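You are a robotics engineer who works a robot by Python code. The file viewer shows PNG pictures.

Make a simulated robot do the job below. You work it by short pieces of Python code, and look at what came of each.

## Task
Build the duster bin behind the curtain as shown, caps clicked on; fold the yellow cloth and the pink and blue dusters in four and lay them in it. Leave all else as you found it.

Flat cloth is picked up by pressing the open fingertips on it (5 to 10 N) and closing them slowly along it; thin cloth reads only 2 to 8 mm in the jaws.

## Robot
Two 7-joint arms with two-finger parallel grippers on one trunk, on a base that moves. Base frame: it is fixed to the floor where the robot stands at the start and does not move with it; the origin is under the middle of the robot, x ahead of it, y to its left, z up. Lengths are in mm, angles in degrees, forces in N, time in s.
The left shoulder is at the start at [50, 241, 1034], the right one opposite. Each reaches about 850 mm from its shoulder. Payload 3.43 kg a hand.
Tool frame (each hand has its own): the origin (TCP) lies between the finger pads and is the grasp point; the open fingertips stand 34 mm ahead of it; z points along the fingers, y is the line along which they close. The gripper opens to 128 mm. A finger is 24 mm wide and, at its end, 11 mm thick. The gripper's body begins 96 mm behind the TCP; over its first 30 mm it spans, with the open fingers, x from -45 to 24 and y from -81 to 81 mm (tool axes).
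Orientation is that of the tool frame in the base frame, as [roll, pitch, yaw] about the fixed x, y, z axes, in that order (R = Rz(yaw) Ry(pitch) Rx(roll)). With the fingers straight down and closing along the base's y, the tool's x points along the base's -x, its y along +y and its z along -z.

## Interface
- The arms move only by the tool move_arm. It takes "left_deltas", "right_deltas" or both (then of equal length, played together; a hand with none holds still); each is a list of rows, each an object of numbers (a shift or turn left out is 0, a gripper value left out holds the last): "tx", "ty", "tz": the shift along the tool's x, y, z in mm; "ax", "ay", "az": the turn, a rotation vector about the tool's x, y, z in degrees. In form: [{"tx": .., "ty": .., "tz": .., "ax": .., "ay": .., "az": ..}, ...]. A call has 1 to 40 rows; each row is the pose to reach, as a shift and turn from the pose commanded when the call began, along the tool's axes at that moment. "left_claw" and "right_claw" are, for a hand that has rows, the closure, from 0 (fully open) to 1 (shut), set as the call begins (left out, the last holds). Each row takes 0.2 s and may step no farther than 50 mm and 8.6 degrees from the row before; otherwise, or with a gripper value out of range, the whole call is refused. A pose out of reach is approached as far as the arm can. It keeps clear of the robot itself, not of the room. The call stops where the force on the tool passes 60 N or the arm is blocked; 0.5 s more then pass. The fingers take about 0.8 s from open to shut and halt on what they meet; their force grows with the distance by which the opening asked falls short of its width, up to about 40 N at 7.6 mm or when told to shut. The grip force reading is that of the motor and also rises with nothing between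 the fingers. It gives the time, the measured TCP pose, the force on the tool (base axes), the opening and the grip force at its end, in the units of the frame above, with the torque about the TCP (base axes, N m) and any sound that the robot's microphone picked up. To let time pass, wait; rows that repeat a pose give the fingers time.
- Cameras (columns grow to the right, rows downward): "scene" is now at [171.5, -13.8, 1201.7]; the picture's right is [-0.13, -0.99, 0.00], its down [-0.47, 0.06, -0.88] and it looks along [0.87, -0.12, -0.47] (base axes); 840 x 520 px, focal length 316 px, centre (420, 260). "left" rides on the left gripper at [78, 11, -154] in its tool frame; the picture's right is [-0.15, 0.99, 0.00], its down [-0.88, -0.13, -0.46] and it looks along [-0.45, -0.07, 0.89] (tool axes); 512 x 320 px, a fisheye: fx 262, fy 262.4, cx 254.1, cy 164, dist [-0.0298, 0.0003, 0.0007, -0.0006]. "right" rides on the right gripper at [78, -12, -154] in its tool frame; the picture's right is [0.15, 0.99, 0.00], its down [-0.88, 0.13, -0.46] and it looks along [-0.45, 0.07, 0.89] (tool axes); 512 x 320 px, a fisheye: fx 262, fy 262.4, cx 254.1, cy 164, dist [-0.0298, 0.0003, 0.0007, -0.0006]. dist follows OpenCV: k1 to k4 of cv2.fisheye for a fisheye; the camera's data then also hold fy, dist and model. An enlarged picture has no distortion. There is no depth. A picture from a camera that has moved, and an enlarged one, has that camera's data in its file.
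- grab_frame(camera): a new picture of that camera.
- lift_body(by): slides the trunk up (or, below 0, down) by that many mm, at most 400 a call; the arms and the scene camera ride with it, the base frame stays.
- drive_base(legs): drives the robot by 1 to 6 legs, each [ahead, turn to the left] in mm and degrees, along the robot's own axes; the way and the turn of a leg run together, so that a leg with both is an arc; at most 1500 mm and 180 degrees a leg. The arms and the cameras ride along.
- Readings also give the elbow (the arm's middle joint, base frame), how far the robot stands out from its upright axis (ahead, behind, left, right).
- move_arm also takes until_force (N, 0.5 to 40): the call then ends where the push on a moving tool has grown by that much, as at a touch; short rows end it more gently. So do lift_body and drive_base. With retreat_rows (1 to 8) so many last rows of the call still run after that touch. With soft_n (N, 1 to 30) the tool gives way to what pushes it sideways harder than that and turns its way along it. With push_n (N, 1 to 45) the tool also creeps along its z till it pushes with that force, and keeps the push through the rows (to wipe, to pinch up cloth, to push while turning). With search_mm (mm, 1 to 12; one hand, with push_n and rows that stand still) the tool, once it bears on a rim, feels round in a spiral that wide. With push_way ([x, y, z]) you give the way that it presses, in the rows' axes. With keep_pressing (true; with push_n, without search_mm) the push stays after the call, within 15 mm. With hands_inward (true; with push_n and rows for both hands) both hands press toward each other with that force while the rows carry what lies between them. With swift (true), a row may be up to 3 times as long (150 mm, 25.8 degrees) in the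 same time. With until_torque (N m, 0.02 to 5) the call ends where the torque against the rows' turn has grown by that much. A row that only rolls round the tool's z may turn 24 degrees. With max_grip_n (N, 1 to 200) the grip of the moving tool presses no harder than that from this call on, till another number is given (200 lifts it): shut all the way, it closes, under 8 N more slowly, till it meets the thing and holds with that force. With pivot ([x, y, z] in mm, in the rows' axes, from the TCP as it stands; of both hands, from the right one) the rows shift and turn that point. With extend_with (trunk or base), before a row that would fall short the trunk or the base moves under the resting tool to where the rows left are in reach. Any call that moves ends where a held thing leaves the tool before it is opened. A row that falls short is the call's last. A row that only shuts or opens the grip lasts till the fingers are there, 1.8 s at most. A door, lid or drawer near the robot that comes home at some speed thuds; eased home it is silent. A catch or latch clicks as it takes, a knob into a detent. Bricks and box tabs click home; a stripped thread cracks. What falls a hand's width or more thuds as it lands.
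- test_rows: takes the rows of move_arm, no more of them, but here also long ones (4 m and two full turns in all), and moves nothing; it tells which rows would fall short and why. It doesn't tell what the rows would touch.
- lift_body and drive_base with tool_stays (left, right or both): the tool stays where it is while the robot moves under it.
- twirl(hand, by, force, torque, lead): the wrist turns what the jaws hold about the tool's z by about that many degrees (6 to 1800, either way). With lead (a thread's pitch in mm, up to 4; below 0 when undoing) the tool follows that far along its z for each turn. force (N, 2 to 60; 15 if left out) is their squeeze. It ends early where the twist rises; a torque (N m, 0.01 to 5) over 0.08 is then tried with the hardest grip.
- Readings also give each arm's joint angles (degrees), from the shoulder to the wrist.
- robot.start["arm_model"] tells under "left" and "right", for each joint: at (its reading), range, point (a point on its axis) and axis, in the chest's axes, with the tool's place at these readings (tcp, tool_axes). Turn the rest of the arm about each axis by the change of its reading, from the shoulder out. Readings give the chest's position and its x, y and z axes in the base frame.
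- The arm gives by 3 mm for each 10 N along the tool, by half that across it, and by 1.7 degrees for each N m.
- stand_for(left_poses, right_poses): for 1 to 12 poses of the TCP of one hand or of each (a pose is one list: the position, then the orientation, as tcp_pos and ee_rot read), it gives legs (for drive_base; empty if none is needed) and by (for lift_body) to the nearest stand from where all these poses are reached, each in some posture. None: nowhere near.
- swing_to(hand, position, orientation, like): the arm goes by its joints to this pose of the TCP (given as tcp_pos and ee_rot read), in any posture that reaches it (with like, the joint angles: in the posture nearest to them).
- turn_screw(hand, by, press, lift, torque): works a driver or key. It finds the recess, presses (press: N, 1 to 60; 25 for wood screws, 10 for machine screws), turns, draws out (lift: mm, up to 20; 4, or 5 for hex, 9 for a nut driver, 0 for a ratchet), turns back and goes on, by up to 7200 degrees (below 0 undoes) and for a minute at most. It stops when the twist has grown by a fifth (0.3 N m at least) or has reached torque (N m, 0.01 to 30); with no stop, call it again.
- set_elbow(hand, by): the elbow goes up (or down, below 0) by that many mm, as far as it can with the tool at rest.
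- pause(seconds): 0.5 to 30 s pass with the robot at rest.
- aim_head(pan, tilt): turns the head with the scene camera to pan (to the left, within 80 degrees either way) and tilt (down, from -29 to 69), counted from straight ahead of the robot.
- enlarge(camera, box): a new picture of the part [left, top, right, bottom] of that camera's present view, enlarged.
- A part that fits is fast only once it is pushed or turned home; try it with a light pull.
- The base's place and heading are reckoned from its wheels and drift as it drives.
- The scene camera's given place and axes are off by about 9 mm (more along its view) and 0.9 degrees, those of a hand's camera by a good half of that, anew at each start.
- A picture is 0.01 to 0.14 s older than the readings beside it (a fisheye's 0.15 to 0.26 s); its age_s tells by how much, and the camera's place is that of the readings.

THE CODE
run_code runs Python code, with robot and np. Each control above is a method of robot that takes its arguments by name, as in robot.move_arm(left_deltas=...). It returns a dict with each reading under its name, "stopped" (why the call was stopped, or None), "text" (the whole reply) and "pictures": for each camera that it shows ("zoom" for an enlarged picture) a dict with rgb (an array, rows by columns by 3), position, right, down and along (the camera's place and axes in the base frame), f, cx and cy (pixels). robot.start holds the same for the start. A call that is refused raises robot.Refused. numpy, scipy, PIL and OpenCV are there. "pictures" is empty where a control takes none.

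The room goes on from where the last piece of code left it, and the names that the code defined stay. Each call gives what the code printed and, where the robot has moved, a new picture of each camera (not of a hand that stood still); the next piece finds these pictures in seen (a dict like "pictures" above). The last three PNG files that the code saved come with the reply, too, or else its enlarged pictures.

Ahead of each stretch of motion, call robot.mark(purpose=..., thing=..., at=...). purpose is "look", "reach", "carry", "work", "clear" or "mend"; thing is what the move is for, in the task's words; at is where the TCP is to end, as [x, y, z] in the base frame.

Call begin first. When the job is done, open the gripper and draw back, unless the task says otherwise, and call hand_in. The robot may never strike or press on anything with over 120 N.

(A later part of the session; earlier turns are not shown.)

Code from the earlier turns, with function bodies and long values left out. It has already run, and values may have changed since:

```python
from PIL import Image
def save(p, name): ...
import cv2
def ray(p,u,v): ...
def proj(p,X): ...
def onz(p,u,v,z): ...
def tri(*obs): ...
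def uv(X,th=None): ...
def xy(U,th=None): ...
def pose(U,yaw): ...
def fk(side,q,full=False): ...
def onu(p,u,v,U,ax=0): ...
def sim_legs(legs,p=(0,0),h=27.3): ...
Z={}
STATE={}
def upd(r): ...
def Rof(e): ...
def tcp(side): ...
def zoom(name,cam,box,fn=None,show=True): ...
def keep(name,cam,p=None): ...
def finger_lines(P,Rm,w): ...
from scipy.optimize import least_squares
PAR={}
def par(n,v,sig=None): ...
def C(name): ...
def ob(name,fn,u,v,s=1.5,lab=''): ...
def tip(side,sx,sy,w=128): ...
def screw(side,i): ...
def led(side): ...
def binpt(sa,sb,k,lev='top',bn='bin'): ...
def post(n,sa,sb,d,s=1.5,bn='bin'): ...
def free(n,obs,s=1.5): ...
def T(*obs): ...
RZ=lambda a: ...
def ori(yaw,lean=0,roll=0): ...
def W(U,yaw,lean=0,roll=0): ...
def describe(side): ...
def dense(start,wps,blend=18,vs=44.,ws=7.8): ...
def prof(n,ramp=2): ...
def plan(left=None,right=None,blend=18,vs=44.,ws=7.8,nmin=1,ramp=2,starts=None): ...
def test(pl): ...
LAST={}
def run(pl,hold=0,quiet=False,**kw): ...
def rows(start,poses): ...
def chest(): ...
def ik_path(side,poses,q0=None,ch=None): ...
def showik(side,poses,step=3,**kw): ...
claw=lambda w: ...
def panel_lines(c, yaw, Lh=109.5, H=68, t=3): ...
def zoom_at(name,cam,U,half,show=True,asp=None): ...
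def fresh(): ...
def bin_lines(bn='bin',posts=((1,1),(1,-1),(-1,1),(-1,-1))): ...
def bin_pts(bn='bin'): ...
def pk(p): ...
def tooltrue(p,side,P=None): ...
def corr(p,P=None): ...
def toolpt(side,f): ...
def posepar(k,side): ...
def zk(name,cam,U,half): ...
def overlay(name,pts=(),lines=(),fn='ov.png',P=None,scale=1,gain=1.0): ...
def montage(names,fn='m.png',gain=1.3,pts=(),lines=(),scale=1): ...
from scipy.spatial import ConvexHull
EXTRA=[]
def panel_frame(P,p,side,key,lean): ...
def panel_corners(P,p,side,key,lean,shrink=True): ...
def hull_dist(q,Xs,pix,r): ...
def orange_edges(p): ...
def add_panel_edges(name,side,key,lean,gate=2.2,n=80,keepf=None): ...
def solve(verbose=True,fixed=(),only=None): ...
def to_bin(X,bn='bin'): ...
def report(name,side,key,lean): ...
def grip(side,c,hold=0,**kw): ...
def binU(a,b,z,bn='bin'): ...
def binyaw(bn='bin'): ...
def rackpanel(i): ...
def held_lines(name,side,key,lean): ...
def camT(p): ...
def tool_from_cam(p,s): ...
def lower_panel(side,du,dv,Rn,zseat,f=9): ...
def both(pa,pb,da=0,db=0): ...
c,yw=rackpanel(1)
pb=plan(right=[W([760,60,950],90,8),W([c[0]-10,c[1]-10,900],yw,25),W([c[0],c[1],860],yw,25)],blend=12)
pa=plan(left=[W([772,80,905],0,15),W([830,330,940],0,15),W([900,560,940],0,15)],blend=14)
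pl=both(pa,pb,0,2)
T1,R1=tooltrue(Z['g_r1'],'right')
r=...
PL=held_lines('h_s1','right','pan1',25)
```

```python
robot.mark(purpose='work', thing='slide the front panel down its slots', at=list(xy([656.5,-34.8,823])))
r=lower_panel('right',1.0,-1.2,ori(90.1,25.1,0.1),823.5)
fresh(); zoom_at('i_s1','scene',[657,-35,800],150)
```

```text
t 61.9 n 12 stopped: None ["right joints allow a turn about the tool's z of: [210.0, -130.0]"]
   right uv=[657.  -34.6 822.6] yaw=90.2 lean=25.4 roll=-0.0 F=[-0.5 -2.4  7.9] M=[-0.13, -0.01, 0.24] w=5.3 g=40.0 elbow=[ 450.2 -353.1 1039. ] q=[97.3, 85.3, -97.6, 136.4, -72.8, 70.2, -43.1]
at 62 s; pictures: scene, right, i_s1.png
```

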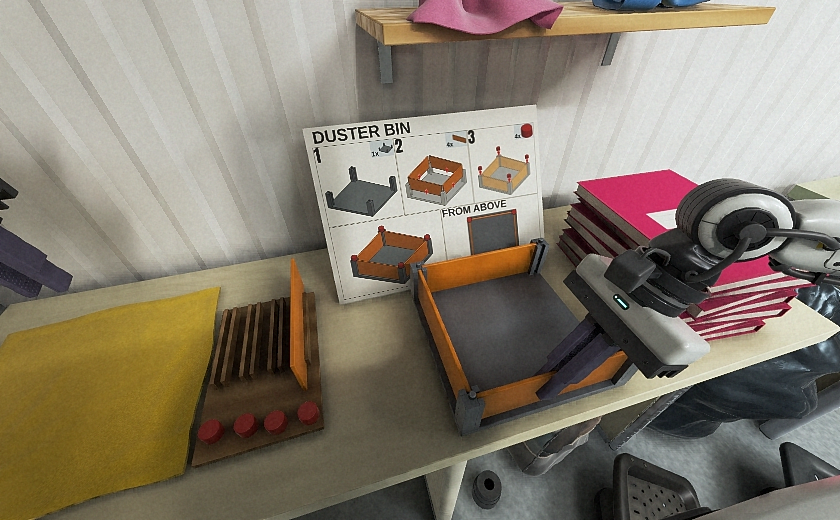

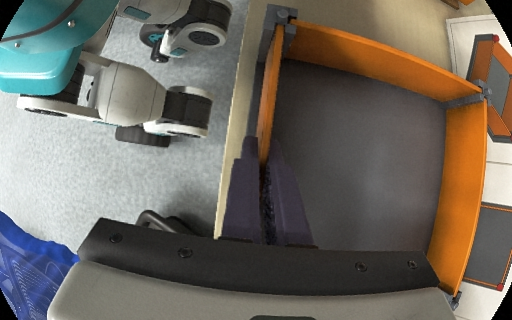

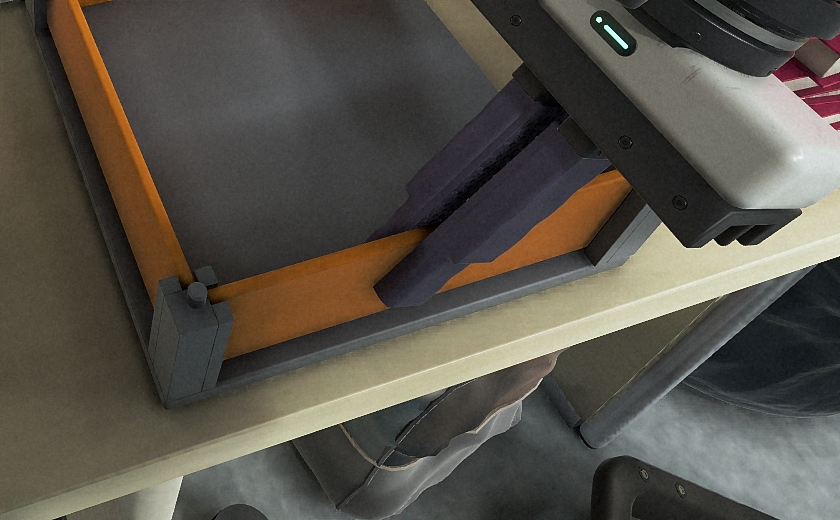

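```python
Image.fromarray(Z['B_right']['rgb'][40:280,0:260]).resize((1040,960),Image.LANCZOS).save('m1.png')
Image.fromarray(Z['A_scene']['rgb'][150:370,540:840]).resize((1200,880),Image.LANCZOS).save('m2.png')
print(T(('B_right',191,97),('A_scene',708,285),('A_right',98,9)),T(('B_right',33,83),('A_scene',838,257)),T(('A_right',104,215),('A_scene',578,182)))
```

```text
(array([ 675. , -238.4,  903.7]), [2.6, 3.9, 4.2]) (array([ 665.6, -438.9,  907.9]), [1.3, 1.3]) (array([ 905.9, -235. ,  914.9]), [23.1, 23.1])
at 62 s; pictures: m1.png, m2.png
```

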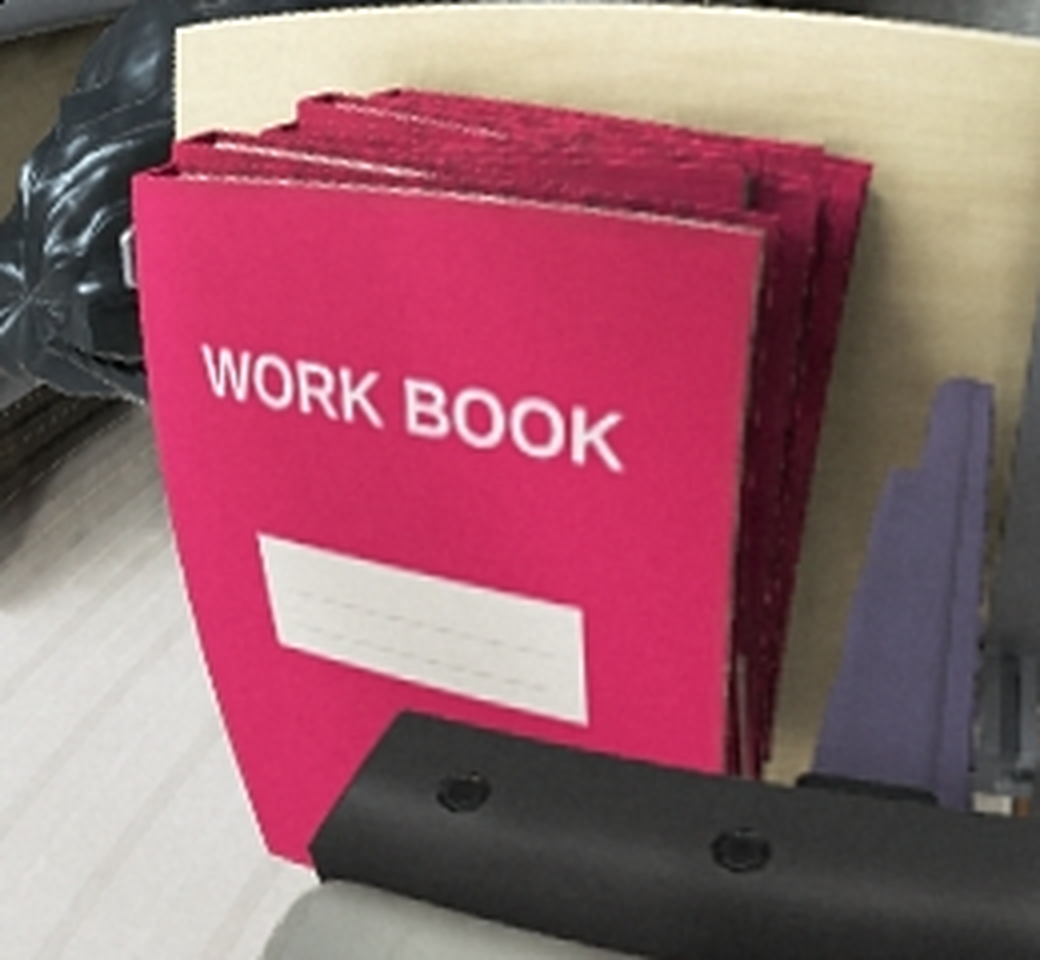

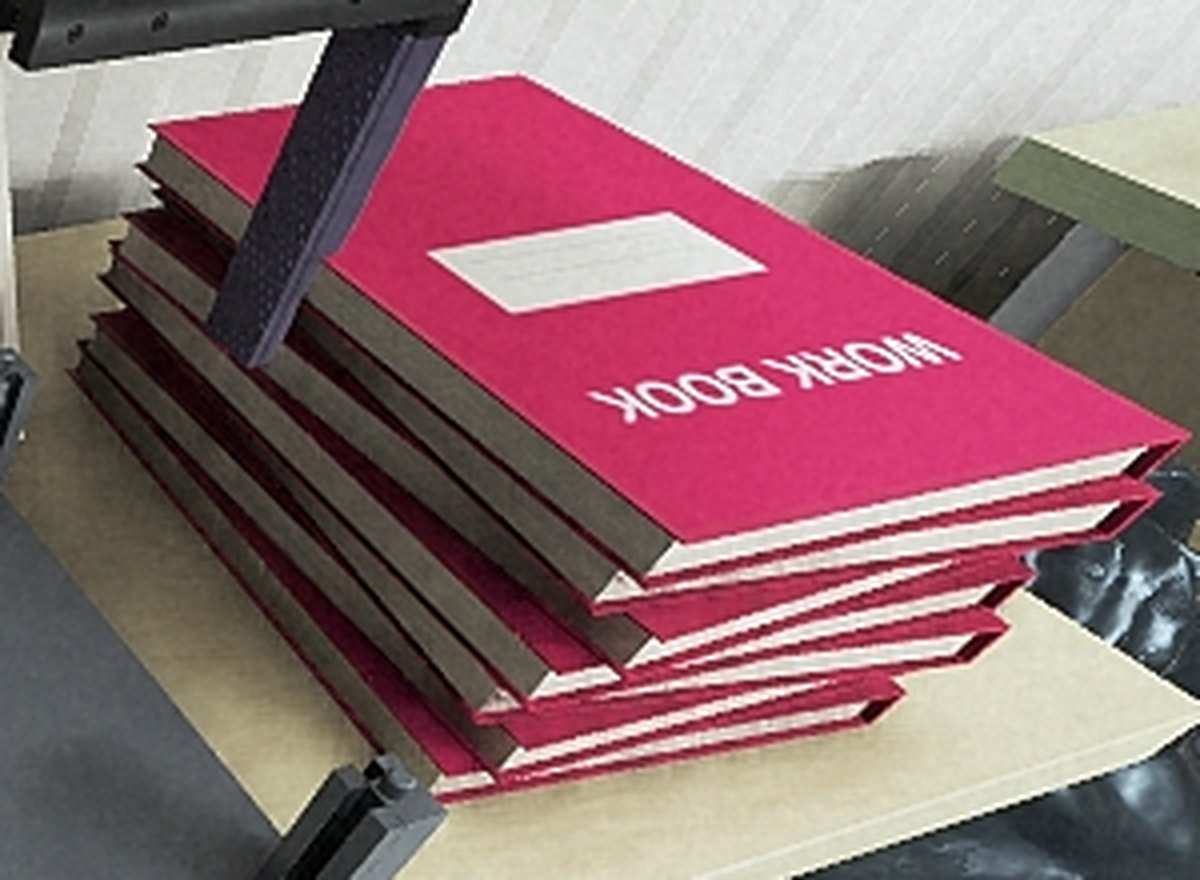

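```python
robot.mark(purpose='clear', thing='front panel', at=list(xy([657,-35,895])))
grip('right',claw(20),quiet=True)
c,yw=rackpanel(0); c=c+[-0.9,0.9,0]
robot.mark(purpose='reach', thing='last wall panel', at=list(xy([c[0],c[1],824])))
r=run(plan(right=[W([657,-33,900],90,25),W([780,150,915],40,20),W([c[0],c[1],897],yw,15),W([c[0],c[1],864],yw,15)],blend=12))
if not r['stopped']:
    r=run(plan(right=[W([c[0],c[1],824],yw,15)],vs=30),until_force=10)
if not r['stopped']:
    grip('right',1.0,hold=1)
    if 3<STATE['right_gripper_width']<8:
        tgt=binU(0,-115.1,909)+[-0.6,0.6,0]
        robot.mark(purpose='carry', thing='last wall panel to the right slots', at=list(xy(binU(0,-115.1,829))))
        r=run(plan(right=[W([c[0],c[1],920],yw,15),W([795,215,930],0,15),W([tgt[0],tgt[1],928],binyaw(),15),W([tgt[0],tgt[1],909],binyaw(),15)],blend=14))
fresh()
for s in('left','right'): posepar('j',s)
zk('j_s1','scene',[657,-150,850],75); zk('j_s2','scene',[870,-150,850],70); zk('j_r1','right',[886,-150,850],36)
par('pan0',[0,0,-0.8,0,0,0],[2,0.2,2,0.3,0.7,0.1])
PL=held_lines('j_s1','right','pan0',15)
montage(['j_s1'],'m1.png',pts=bin_pts(),lines=PL,scale=1.5); montage(['j_s2'],'m2.png',pts=bin_pts(),lines=PL,scale=1.5); montage(['j_r1'],'m3.png',pts=bin_pts(),lines=PL,scale=1.5,gain=1.5)
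report('j_s1','right','pan0',15)
```

```text
t 66.9 n 16 stopped: None ["right joints allow a turn about the tool's z of: [100.0, -240.0]"]
   right uv=[865.4 286.2 861.1] yaw=1.3 lean=15.0 roll=-0.1 F=[-1.  -0.7  2.1] M=[0.11, -0.12, 0.2] w=20.5 g=0.1 elbow=[ 704.9    3.  1119. ] q=[106.5, -6.2, -101.5, 71.8, -84.7, 78.9, 75.2]
t 68.9 n 3 stopped: None ["right joints allow a turn about the tool's z of: [90.0, -250.0]"]
   right uv=[865.1 285.2 824.3] yaw=0.9 lean=15.0 roll=0.0 F=[ 1.  -0.7  2.3] M=[0.06, 0.09, 0.14] w=20.5 g=0.1 elbow=[ 707.6    4.4 1106. ] q=[104.3, -6.6, -105.3, 72.9, -86.1, 74.8, 77.4]
t 69.6 n 2 stopped: None ['left_mean force: [0.01, 0.24, -2.31]', 'right_mean force: [0.44, -0.53, 2.15]', "right joints allow a turn about the tool's z of: [90.0, -250.0]"]
   right uv=[865.1 285.2 824.3] yaw=0.9 lean=15.1 roll=0.0 F=[ 0.5 -0.4  2.8] M=[-0.09, 0.18, 0.17] w=5.0 g=39.9 elbow=[ 707.6    4.4 1106. ] q=[104.3, -6.6, -105.3, 73.0, -86.1, 74.8, 77.4]
t 73.0 n 15 stopped: None ["right joints allow a turn about the tool's z of: [120.0, -210.0]"]
   right uv=[ 773.7 -149.7  908.9] yaw=0.3 lean=14.8 roll=0.0 F=[-0.4 -0.2  0.8] M=[-0.2, 0.03, 0.02] w=5.0 g=39.5 elbow=[ 490.2 -343.2 1078. ] q=[118.3, 75.9, -101.2, 120.8, -86.0, 89.7, 43.4]
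bottom ends in bin frame [110.12, -114.81, 840.89] [-106.61, -115.39, 841.65] top mid [1.99, -115.1, 909.94] slot centre [115.25, 115.12] slot end [111.09, 110.96]
at 73 s; pictures: scene, right, m1.png, m2.png, m3.png
```

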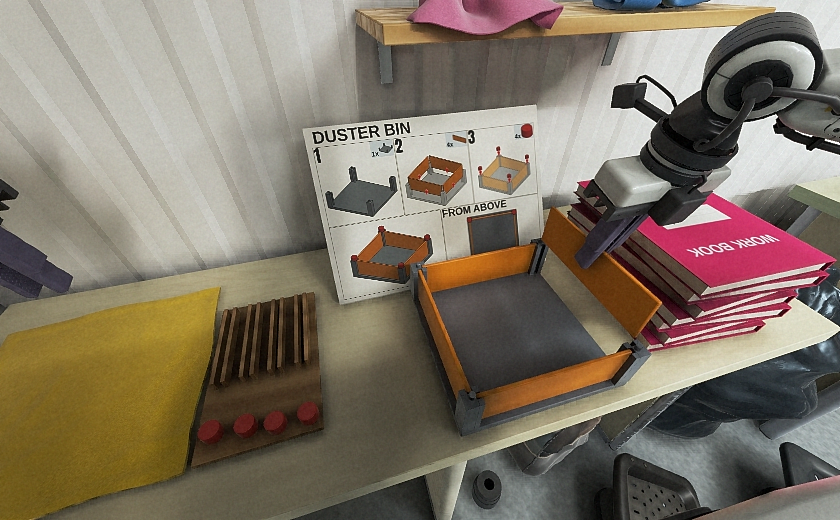

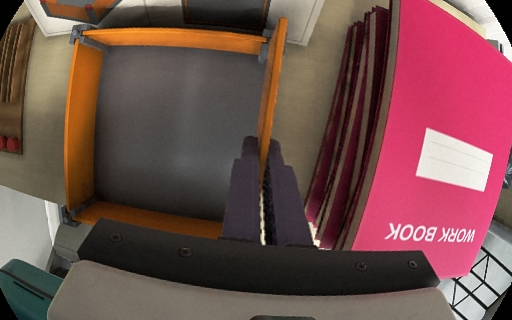

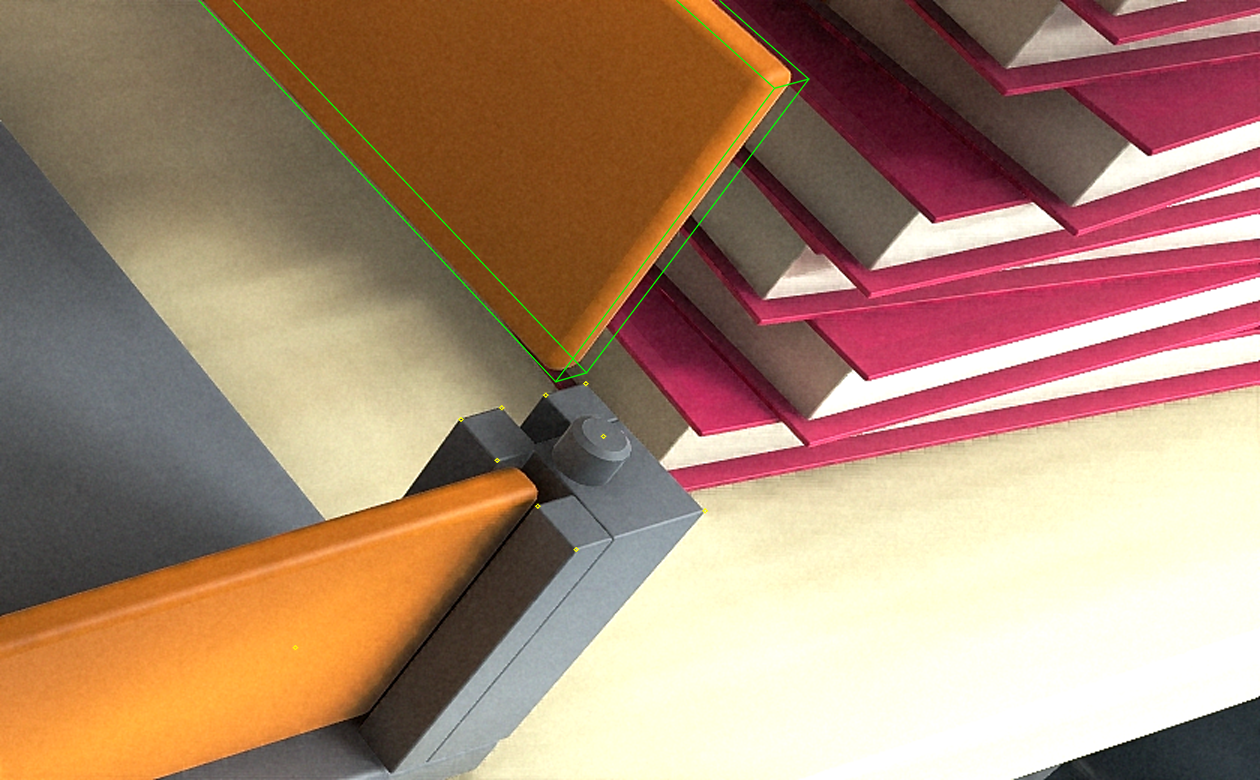

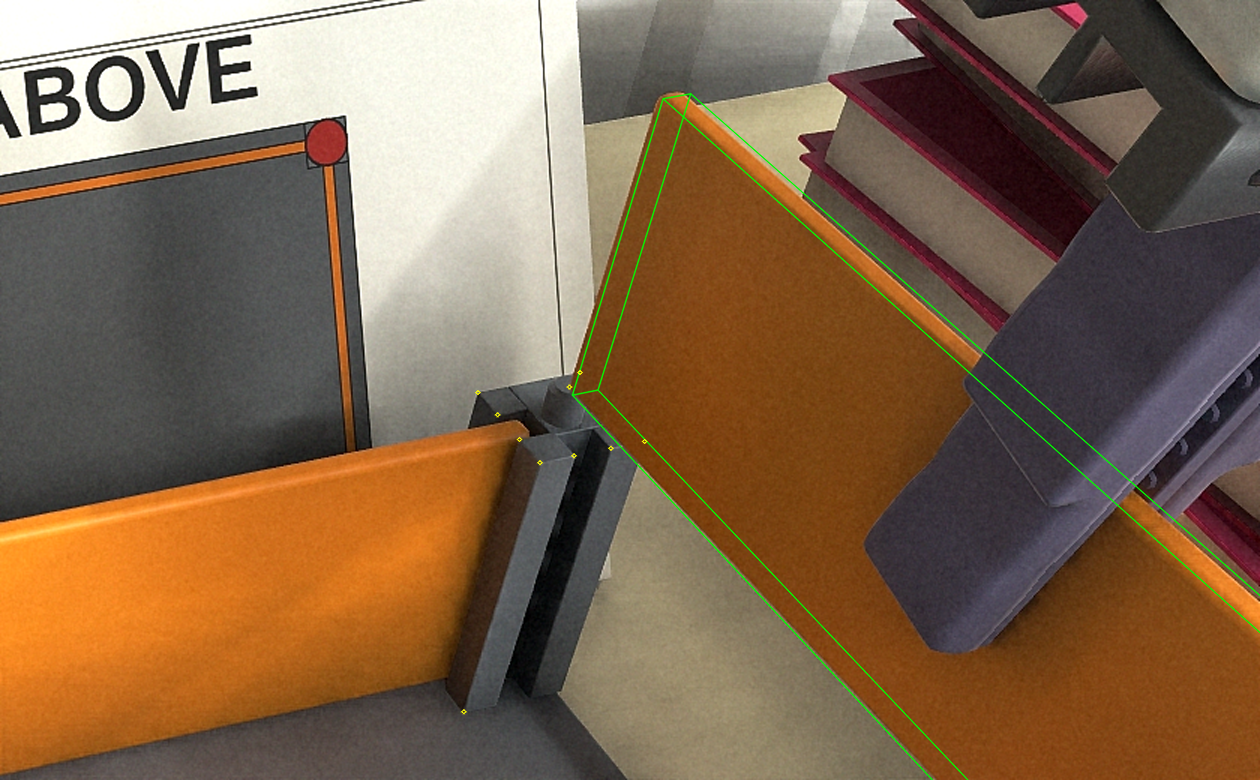

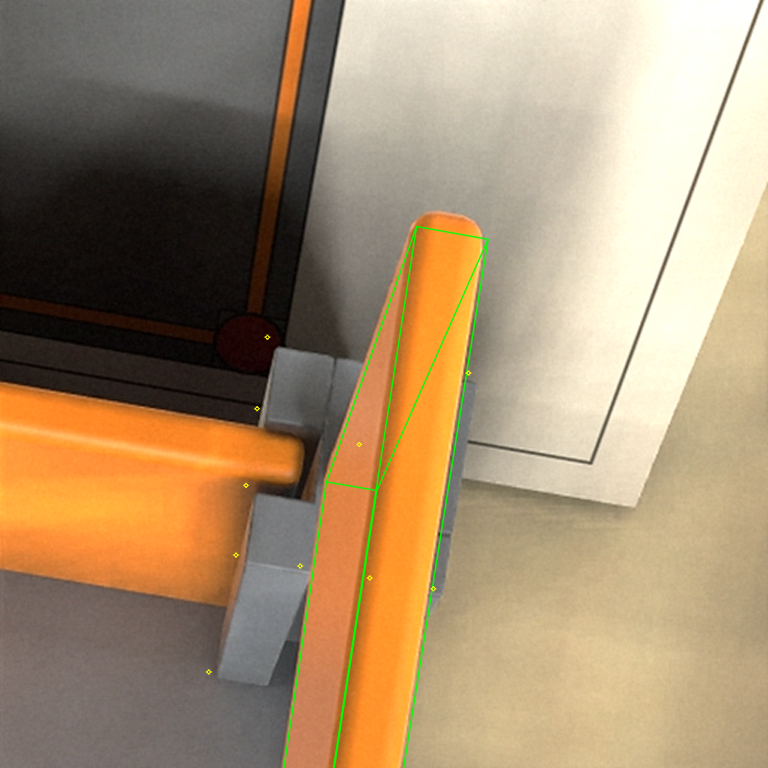

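```python
post('j_r1',1,-1,{k:(u/1.5,v/1.5) for k,(u,v) in dict(B1=(275,347),B2=(266,418),I2=(255,494),I=(246,562),A1=(443,598),O=(477,382),I_=(219,681)).items()},2.5)
post('j_s1',-1,-1,{k:(u/1.5,v/1.5) for k,(u,v) in dict(O=(703,511),B1=(575,549),B2=(538,507),A1=(584,384),A2=(545,395),I=(461,420),I1=(501,408),pin=(604,437)).items()},1.5)
add_panel_edges('j_s1','right','pan0',15,gate=3.5,keepf=lambda p:(p[:,1]<252)&(p[:,0]>120))
add_panel_edges('j_s2','right','pan0',15,gate=3.5,keepf=lambda p:(p[:,0]>380)&(p[:,0]<640))
add_panel_edges('j_r1','right','pan0',15,gate=3.5,keepf=lambda p:(p[:,0]>215)&(p[:,1]>135)&(p[:,1]<275)|(p[:,1]>380))
solve(verbose=['bin','right_t','right_r','off_right','j@right','pan0','pdim'])
report('j_s1','right','pan0',15)
```

```text
rms 0.42 [('c_s1', np.float64(0.69)), ('c_l1', np.float64(0.33)), ('c_r1', np.float64(1.31)), ('j_s1', np.float64(1.78)), ('j_s2', np.float64(3.51)), ('j_r1', np.float64(1.58))]
right_t [-4.79, -3.18, -8.3] +- [0.15, 0.35, 0.51]
right_r [0.67, -0.03, -0.15] +- [0.07, 0.06, 0.05]
off_right [0.62, -0.47, 0.24] +- [0.56, 0.52, 0.5]
bin [665.55, -392.89, -27.9] +- [0.56, 0.53, 0.05]
pdim [108.67, 69.13, 2.76, 2.42] +- [0.23, 0.44, 0.05, 0.41]
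j@right [0.25, 0.17, -0.33, -0.04, -0.08, 0.27] +- [0.37, 0.38, 0.49, 0.1, 0.1, 0.13]
pan0 [1.28, 0.07, -1.44, -0.85, -0.12, -0.08] +- [0.33, 0.15, 0.81, 0.16, 0.16, 0.08]
bottom ends in bin frame [112.07, -114.77, 840.69] [-105.26, -116.84, 841.55] top mid [3.67, -114.77, 910.24] slot centre [115.11, 115.1] slot end [110.95, 110.94]
at 73 s; pictures: none, as the robot has not moved
```

```python
EXTRA[:]=[e for e in EXTRA if not e[0].startswith('j_')]
PAR['pan0']=np.array([1.3,0,-0.8,0,0,0.]); PAR['j@right']=np.zeros(6); PAR['pdim']=np.array([108.23,68.59,2.88,1.68])
def add_panel_pts(name,side,key,lean,pix):
    p=Z[name]; pix=np.array(pix,float)
    EXTRA.append((name,lambda P,q: hull_dist(q,panel_corners(P,p,side,key,lean),pix,P['pdim'][3])/0.2))
def snap_edges(name,side,key,lean,keepf,n=40,rng=14):
    p=Z[name]; q=C(name); Xs=panel_corners(PAR,p,side,key,lean,False); U=np.array([proj(q,X) for X in Xs]); h=ConvexHull(U).vertices
    im=cv2.GaussianBlur(np.array(p['rgb'],np.float32),(0,0),0.8); out=[]; H_,W_=im.shape[:2]
    f=np.log((im[...,1]+8)/(im[...,2]+8))
    for a,b in zip(U[h],U[np.roll(h,-1)]):
        e=b-a; Ln=np.linalg.norm(e); e/=Ln; nr=np.array([e[1],-e[0]])
        for t in np.arange(12,Ln-12,8):
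            c_=a+e*t
            if not(rng+2<c_[0]<W_-rng-2 and rng+2<c_[1]<H_-rng-2) or not keepf(c_): continue
            s=np.arange(-rng,rng*0.6,0.25); pp=(c_+s[:,None]*nr-0.5).astype(np.float32)
            v=cv2.remap(f,pp[:,0:1],pp[:,1:2],cv2.INTER_LINEAR)[:,0]; g=np.gradient(v); k=g.argmin()
            if g[k]<-0.03: out.append(c_+s[k]*nr)
    out=np.array(out); return out[np.linspace(0,len(out)-1,min(n,len(out))).astype(int)]
ims=[]
for n_,kf in [('j_s1',lambda c:c[1]<250),('j_s2',lambda c:c[0]<640),('j_r1',lambda c:(c[1]<225)|(c[1]>460))]:
    pix=snap_edges(n_,'right','pan0',15,kf); add_panel_pts(n_,'right','pan0',15,pix)
    im=np.array(Z[n_]['rgb']).copy()
    for u,v in pix: cv2.circle(im,(int(u),int(v)),1,(0,255,0),-1)
    Image.fromarray(im).save(n_+'.png')
solve(verbose=['bin','j@right','pan0','pdim'])
report('j_s1','right','pan0',15)
```

```text
rms 0.42 [('c_s1', np.float64(0.68)), ('c_l1', np.float64(0.24)), ('c_r1', np.float64(1.31)), ('j_s1', np.float64(1.07)), ('j_s2', np.float64(0.38)), ('j_r1', np.float64(0.31))]
bin [665.49, -393.07, -27.88] +- [0.55, 0.54, 0.05]
pdim [108.78, 69.22, 2.86, 2.15] +- [0.21, 0.38, 0.05, 0.36]
j@right [0.18, 0.53, -0.18, -0.01, -0.19, 0.01] +- [0.36, 0.4, 0.46, 0.09, 0.12, 0.08]
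pan0 [1.1, -0.18, -1.68, -0.4, -0.2, -0.04] +- [0.32, 0.15, 0.8, 0.16, 0.15, 0.07]
bottom ends in bin frame [111.63, -114.07, 841.01] [-105.94, -114.93, 841.88] top mid [3.12, -114.11, 910.67] slot centre [115.22, 115.2] slot end [111.06, 111.04]
at 73 s; pictures: j_s1.png, j_s2.png, j_r1.png
```

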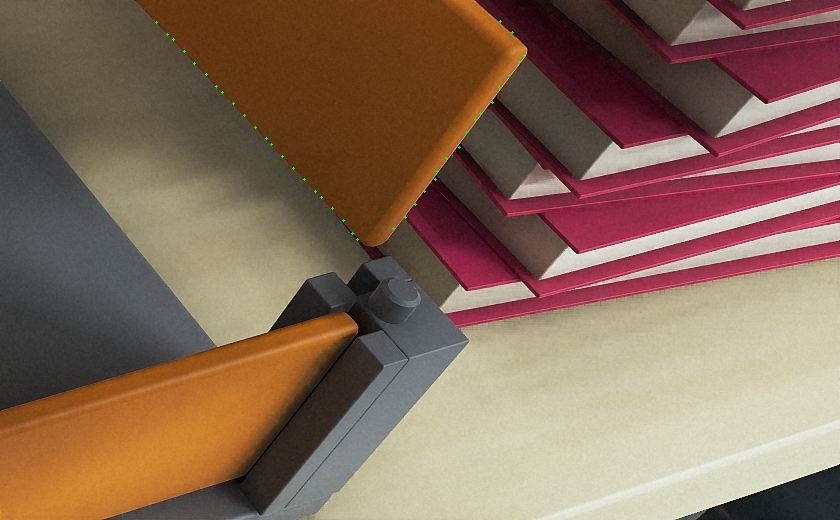

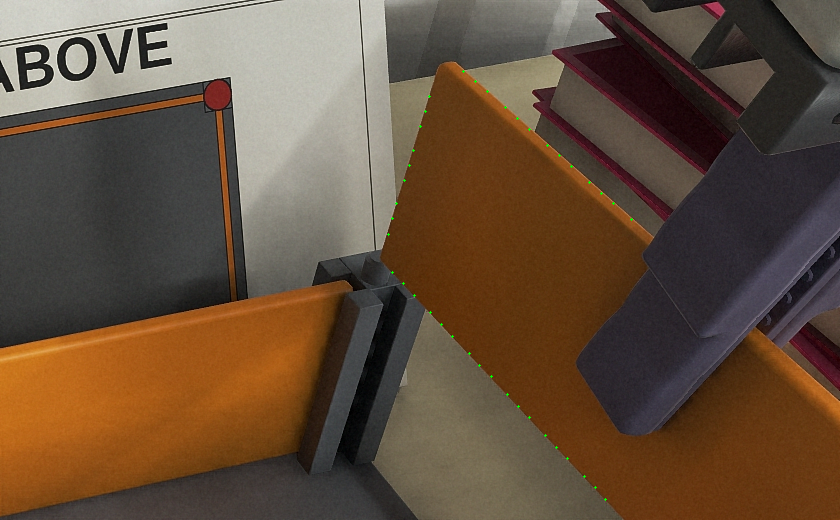

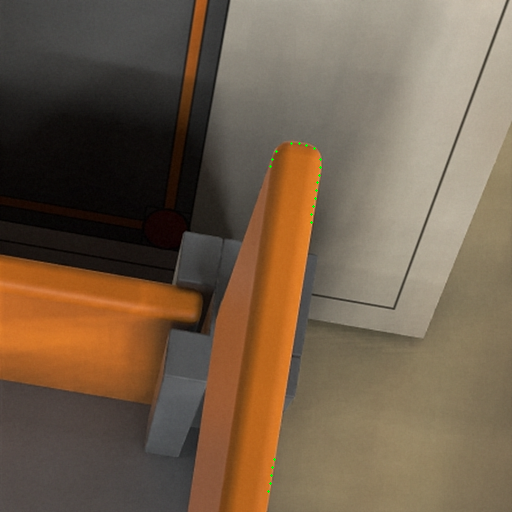

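```python
robot.mark(purpose='work', thing='slide the right panel down its slots', at=list(xy([770.8,-150.4,829])))
r=lower_panel('right',-2.9,-0.7,ori(0.08,15.0,0.0),829)
fresh(); zk('k_s1','scene',[725,335,765],72); zk('k_s2','scene',[770,-35,800],150)
montage(['k_s1'],'m1.png',pts=[PAR[f'cap{i}'] for i in range(4)],scale=1.5); montage(['k_s2'],'m2.png',pts=bin_pts(),scale=1.5)
```

```text
t 77.1 n 12 stopped: None ["right joints allow a turn about the tool's z of: [120.0, -210.0]"]
   right uv=[ 770.9 -149.8  828.4] yaw=0.3 lean=15.0 roll=-0.0 F=[ 2.3 -1.5  7.2] M=[-0.12, 0.44, 0.13] w=5.0 g=39.5 elbow=[ 482.3 -347.4 1056. ] q=[108.1, 78.7, -105.7, 124.7, -96.6, 79.1, 45.4]
at 77 s; pictures: scene, right, m1.png, m2.png
```

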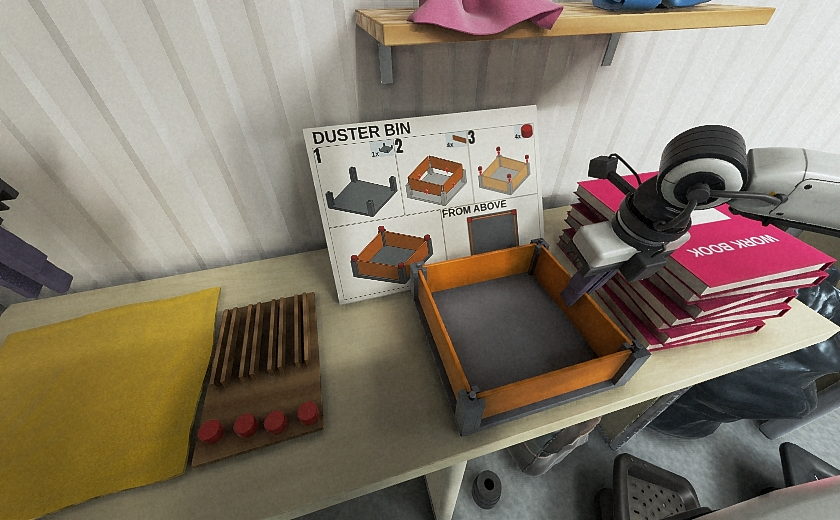

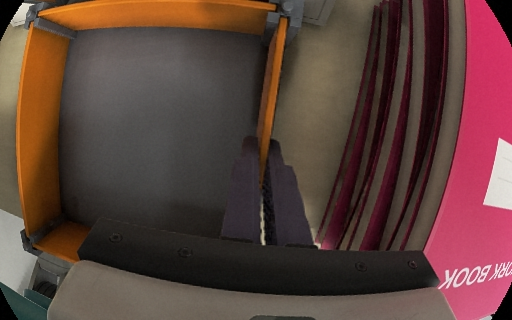

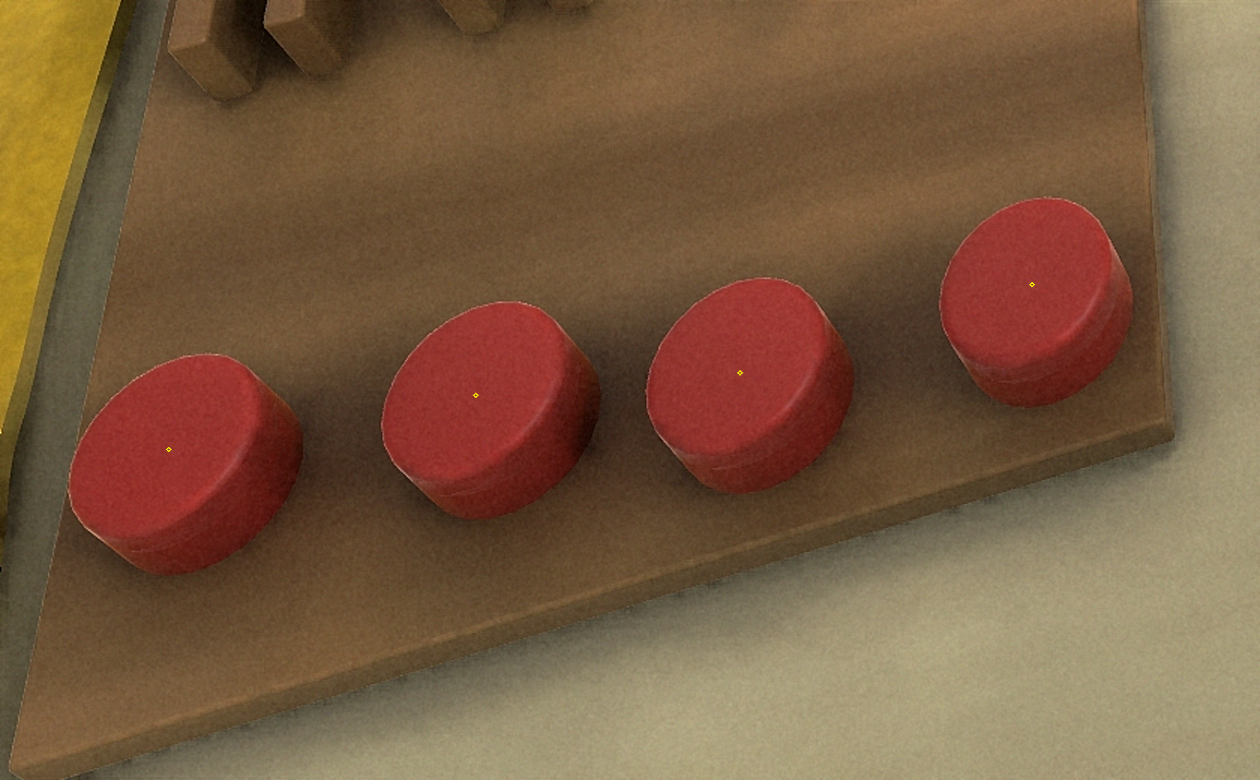

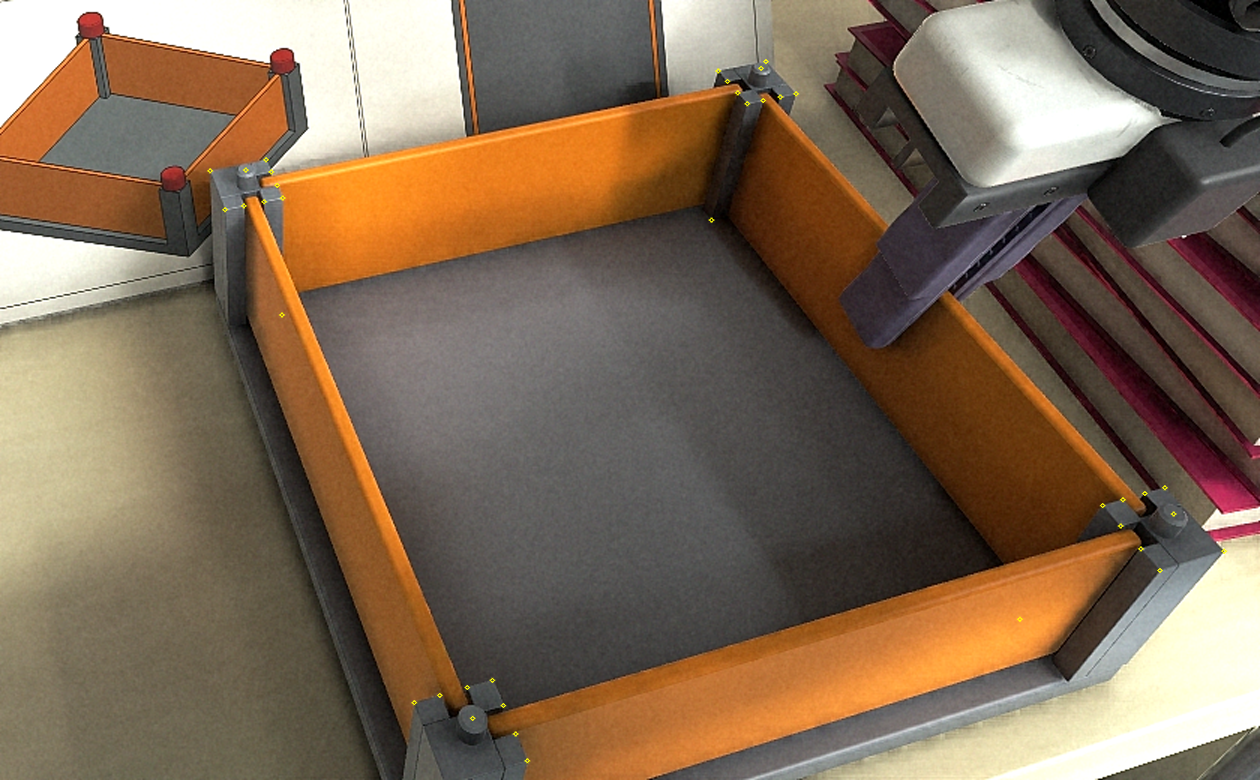

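```python
ANG=np.linspace(0,2*np.pi,36,endpoint=False)
def cyl_pts(c,A,Rr,H,r=0.8):
    ring=np.stack([np.cos(ANG),np.sin(ANG),0*ANG],1)*(Rr-r)
    return np.vstack([c+(ring+[0,0,-r])@A.T, c+(ring+[0,0,-H+r])@A.T])
def snap_hull(name,Xs,feat,keepf=lambda c:True,n=40,rng=12,step=5,thr=0.03):
    p=Z[name]; q=C(name); U=np.array([proj(q,X) for X in Xs]); h=ConvexHull(U).vertices
    im=cv2.GaussianBlur(np.array(p['rgb'],np.float32),(0,0),0.8); out=[]; H_,W_=im.shape[:2]; f=feat(im).astype(np.float32)
    Pq=U[np.append(h,h[0])]; cum=np.concatenate([[0],np.cumsum(np.linalg.norm(np.diff(Pq,axis=0),axis=1))])
    g_=lambda t: np.array([np.interp(t%cum[-1],cum,Pq[:,0]),np.interp(t%cum[-1],cum,Pq[:,1])])
    for t in np.arange(0,cum[-1],step):
        c_=g_(t); e=g_(t+2)-g_(t-2); e/=np.linalg.norm(e); nr=np.array([e[1],-e[0]])
        if not(rng+2<c_[0]<W_-rng-2 and rng+2<c_[1]<H_-rng-2) or not keepf(c_): continue
        s=np.arange(-rng,rng,0.25); pp=(c_+s[:,None]*nr-0.5).astype(np.float32)
        v=cv2.remap(f,pp[:,0:1],pp[:,1:2],cv2.INTER_LINEAR)[:,0]; g=np.gradient(v); k=g.argmin()
        if g[k]<-thr: out.append(c_+s[k]*nr)
    out=np.array(out); return out[np.linspace(0,len(out)-1,min(n,len(out))).astype(int)] if len(out) else out
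RED=lambda im: np.log((im[...,0]+8)/(im[...,1]+8))
def fit_caps():
    obs=[]
    for i in range(4):
        for n_,rg in [('k_s1',10),('a_lT',4),('a_sT',4)]:
            pix=snap_hull(n_,cyl_pts(CAP[i],np.eye(3),CD[0],CD[1],0),RED,rng=rg,step=3,thr=0.02); obs.append((i,n_,C(n_),pix))
    def res(x):
        return np.concatenate([hull_dist(q,cyl_pts(np.array([x[3+2*i]+(x[11] if n_[0]=='a' else 0),x[4+2*i]+(x[12] if n_[0]=='a' else 0),x[2]]),np.eye(3),x[0],x[1]),pix,0.8)/0.25 for i,n_,q,pix in obs]+[x[11:13]/0.1])
    s=least_squares(res,np.concatenate([CD,[CAP[0][2]],np.array(CAP)[:,:2].ravel(),[0,0]]),loss='soft_l1')
    print(np.sqrt((s.fun**2).mean()),s.x.round(2).tolist())
    for i in range(4): CAP[i]=np.array([s.x[3+2*i],s.x[4+2*i],s.x[2]])
    CD[:]=s.x[:2]
CAP=[PAR[f'cap{i}'].copy() for i in range(4)]; CD=np.array([11.5,15.])
fit_caps(); fit_caps()
for c_ in CAP: print(uv(c_))
montage(['k_s1'],'m1.png',pts=[X for c_ in CAP for X in cyl_pts(c_,np.eye(3),CD[0],CD[1],0)[::2]],scale=1.5)
```

```text
2.2605752219142654 [12.23, 16.44, 773.02, 768.21, -93.64, 786.63, -57.27, 809.67, -28.31, 833.2, 6.84, -0.23, -0.41]
2.3277340125835395 [12.31, 16.11, 772.86, 768.16, -93.52, 786.72, -57.33, 809.65, -28.29, 833.21, 6.9, -0.18, -0.45]
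[722.3 277.7 772.9]
[721.7 318.3 772.9]
[728.3 354.7 772.9]
[732.7 396.9 772.9]
at 77 s; pictures: m1.png
```

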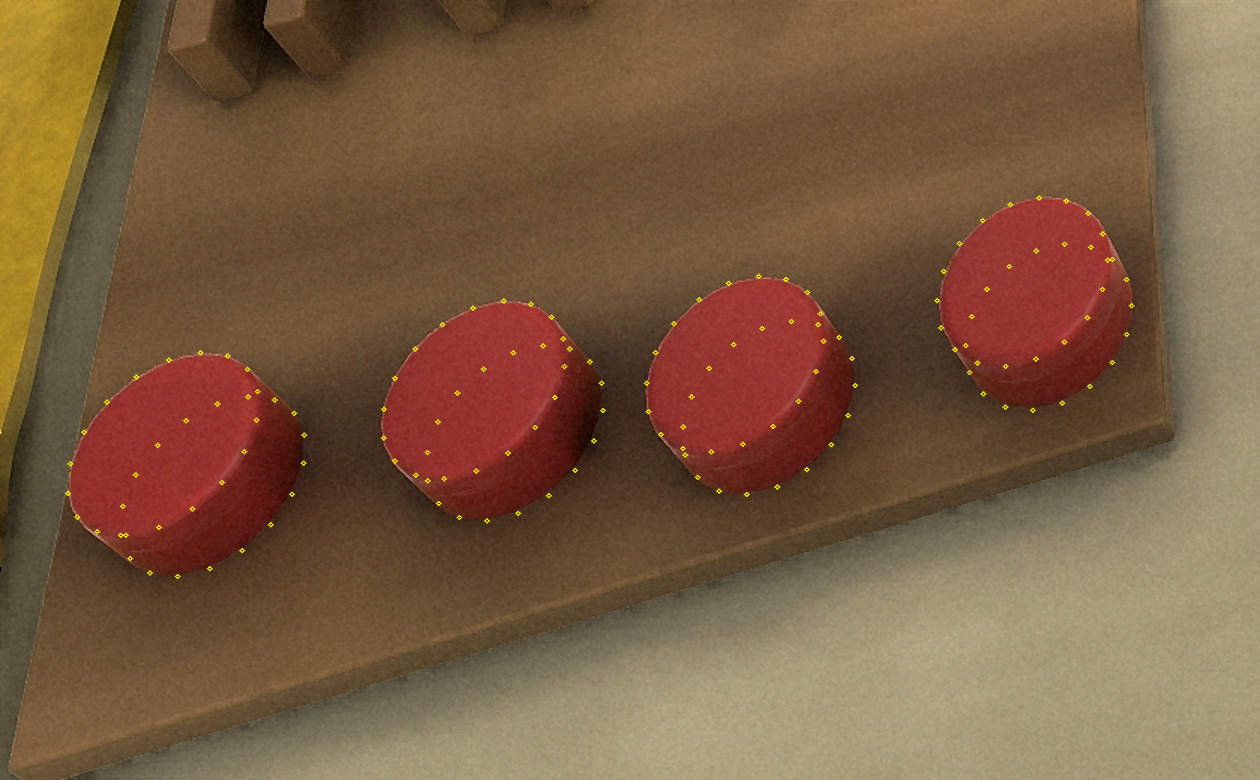

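```python
OFFR=np.array([-0.8,0.3,-0.3])   # reading = true + OFFR for the right hand
def cap_pick_pose(i): return uv(CAP[i])*[1,1,0]+[0,-6.4,795.5]+OFFR
def cap_tcp(pinU,yaw,zbot):
    return np.array([pinU[0]-6.4*np.cos(np.radians(yaw)),pinU[1]-6.4*np.sin(np.radians(yaw)),zbot+38.5])+OFFR
def pin(sa,sb): return uv(binpt(sa,sb,'pin')(PAR))
def fetch_cap(i,sa,sb,yaw,via):
    U=cap_pick_pose(i)
    robot.mark(purpose='reach', thing='cap', at=list(xy(U)))
    r=run(plan(right=via+[W(U+[0,0,70],90,20),W(U+[0,0,22],90,20)],blend=12),right_claw=claw(42))
    if r['stopped']: return False
    r=run(plan(right=[W(U,90,20)],vs=20),until_force=8)
    if r['stopped']: return False
    grip('right',1.0,hold=1)
    if not 20<STATE['right_gripper_width']<27: return False
    LAST['capgrip']=(tcp('right'),i)
    tgt=cap_tcp(pin(sa,sb),yaw,843)
    robot.mark(purpose='carry', thing='cap to its post', at=list(xy(cap_tcp(pin(sa,sb),yaw,831))))
    mid=(U+tgt)/2; mid[2]=915; mid[0]=min(mid[0],790)
    r=run(plan(right=[W(U+[0,0,110],90,20),W(mid,(90+yaw)/2,20),W(tgt+[0,0,28],yaw,20),W(tgt,yaw,20)],blend=14))
    return not r['stopped']
robot.mark(purpose='clear', thing='right panel', at=list(xy([771,-150,900])))
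grip('right',claw(42),quiet=True)
ok=fetch_cap(0,1,-1,10,[W([771,-148,905],0,15),W([740,80,915],55,18)]); print(ok)
def cap_view(tag,sa,sb):
    fresh()
    for s in('left','right'): posepar(tag,s)
    pU=pin(sa,sb); zk(tag+'_s','scene',pU+[0,0,5],70); zk(tag+'_r','right',pU+[0,0,5],42)
    (T0,R0),i=LAST['capgrip']; loc=R0.T@(CAP[i]-(T0+xy(-OFFR))); A=R0.T
    LAST['caploc']=(loc,A)
    T1,R1=tooltrue(Z[tag+'_r'],'right'); X=cyl_pts(T1+R1@loc,R1@A,12,15.5,0)
    montage([tag+'_s'],'m1.png',pts=list(X[::2])+bin_pts(),scale=1.5); montage([tag+'_r'],'m2.png',pts=list(X[::2])+bin_pts(),scale=2,gain=1.5)
    print('cap bottom centre',uv(T1+R1@loc+R1@A@[0,0,-15.5]),'pin',pU)
cap_view('m',1,-1)
```

```text
t 82.1 n 17 stopped: None ["right joints allow a turn about the tool's z of: [170.0, -170.0]"]
   right uv=[723.  272.3 814.2] yaw=89.7 lean=19.8 roll=-0.0 F=[-1.3 -1.5  3.1] M=[-0.18, -0.34, 0.11] w=41.9 g=0.0 elbow=[ 712.1 -106.5 1070. ] q=[96.6, 14.1, -96.7, 107.5, -86.2, 63.4, 2.4]
t 83.3 n 3 stopped: None ["right joints allow a turn about the tool's z of: [170.0, -170.0]"]
   right uv=[721.7 270.9 795.1] yaw=90.1 lean=19.9 roll=0.0 F=[0.3 0.3 3.4] M=[-0.35, -0.05, 0.18] w=41.9 g=0.1 elbow=[ 713.5 -106.9 1060. ] q=[94.8, 14.1, -98.4, 107.7, -88.6, 61.8, 2.4]
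t 84.3 n 2 stopped: None ['left_mean force: [-1.61, -0.76, -1.68]', 'right_mean force: [0.11, -0.93, 2.77]', "right joints allow a turn about the tool's z of: [170.0, -170.0]"]
   right uv=[722.  271.2 795.8] yaw=90.1 lean=20.0 roll=-0.1 F=[ 0.4 -1.4  2.4] M=[-0.02, 0.07, 0.24] w=0.0 g=27.6 elbow=[ 713. -106. 1065.] q=[95.9, 14.0, -99.3, 107.8, -87.8, 60.8, 2.3]
False
Traceback (most recent call last):
  File "code50", line 28, in cap_view
    pU=pin(sa,sb); zk(tag+'_s','scene',pU+[0,0,5],70); zk(tag+'_r','right',pU+[0,0,5],42)
                                                       ~~^^^^^^^^^^^^^^^^^^^^^^^^^^^^^^^^
  File "code31", line 3, in zk
    p=zoom_at(name,cam,U,half,show=False); p['pk']=name.split('_')[0]; return p
  File "code27", line 19, in zoom_at
    return zoom(name,cam,box,show=show)
  File "code14", line 12, in zoom
    p=dict(robot.enlarge(camera=cam,box=[int(b) for b in box])['pictures']['zoom']); p['cam']=cam
           ~~~~~~~~~~~~~^^^^^^^^^^^^^^^^^^^^^^^^^^^^^^^^^^^^^^
Refused: 409 is not a number from 0 to 320
at 84 s; pictures: scene, right, 166_zoom.png
```

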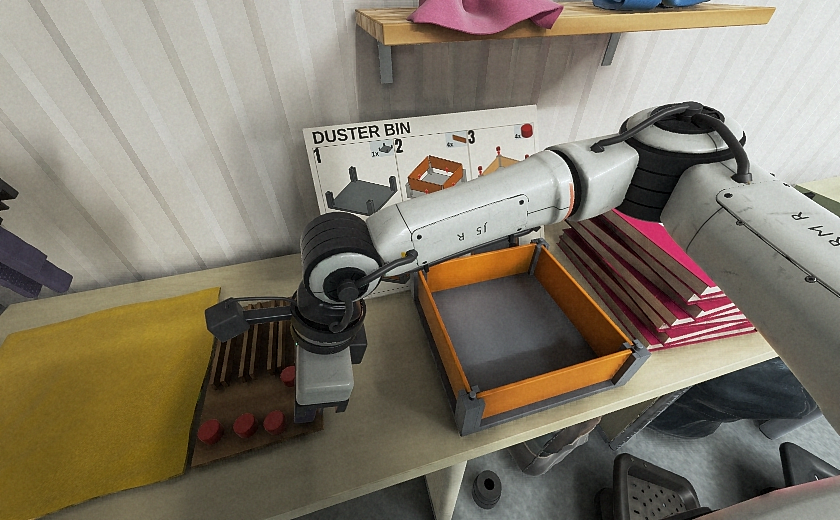

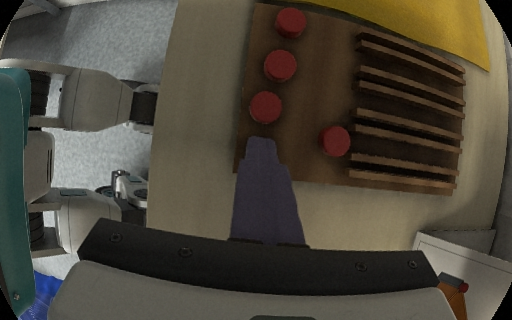

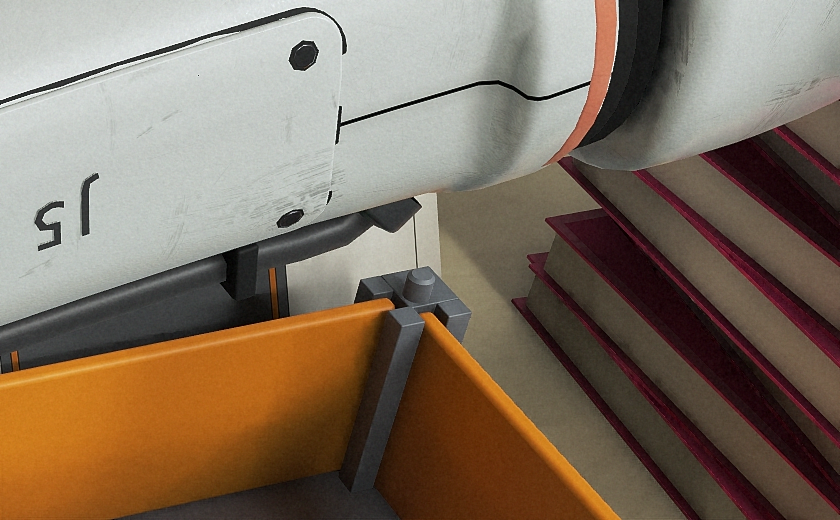

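```python
print(STATE['chest position']); fresh()
zk('n_r1','right',[785,290,765],35); zk('n_s1','scene',[760,290,765],70)
print(proj(C('cur_left'),xy([722,275,765])))
zk('n_l1','left',[730,290,770],45)
FL=finger_lines(*tcp('right'),0)
montage(['n_r1','n_l1'],'m1.png',lines=FL,scale=1.5,gain=1.6); montage(['n_s1'],'m2.png',lines=FL,scale=1.5,gain=1.5)
```

```text
[413.1, 2.9, 1036.3]
[439.5 220.3]
at 84 s; pictures: m1.png, m2.png
```

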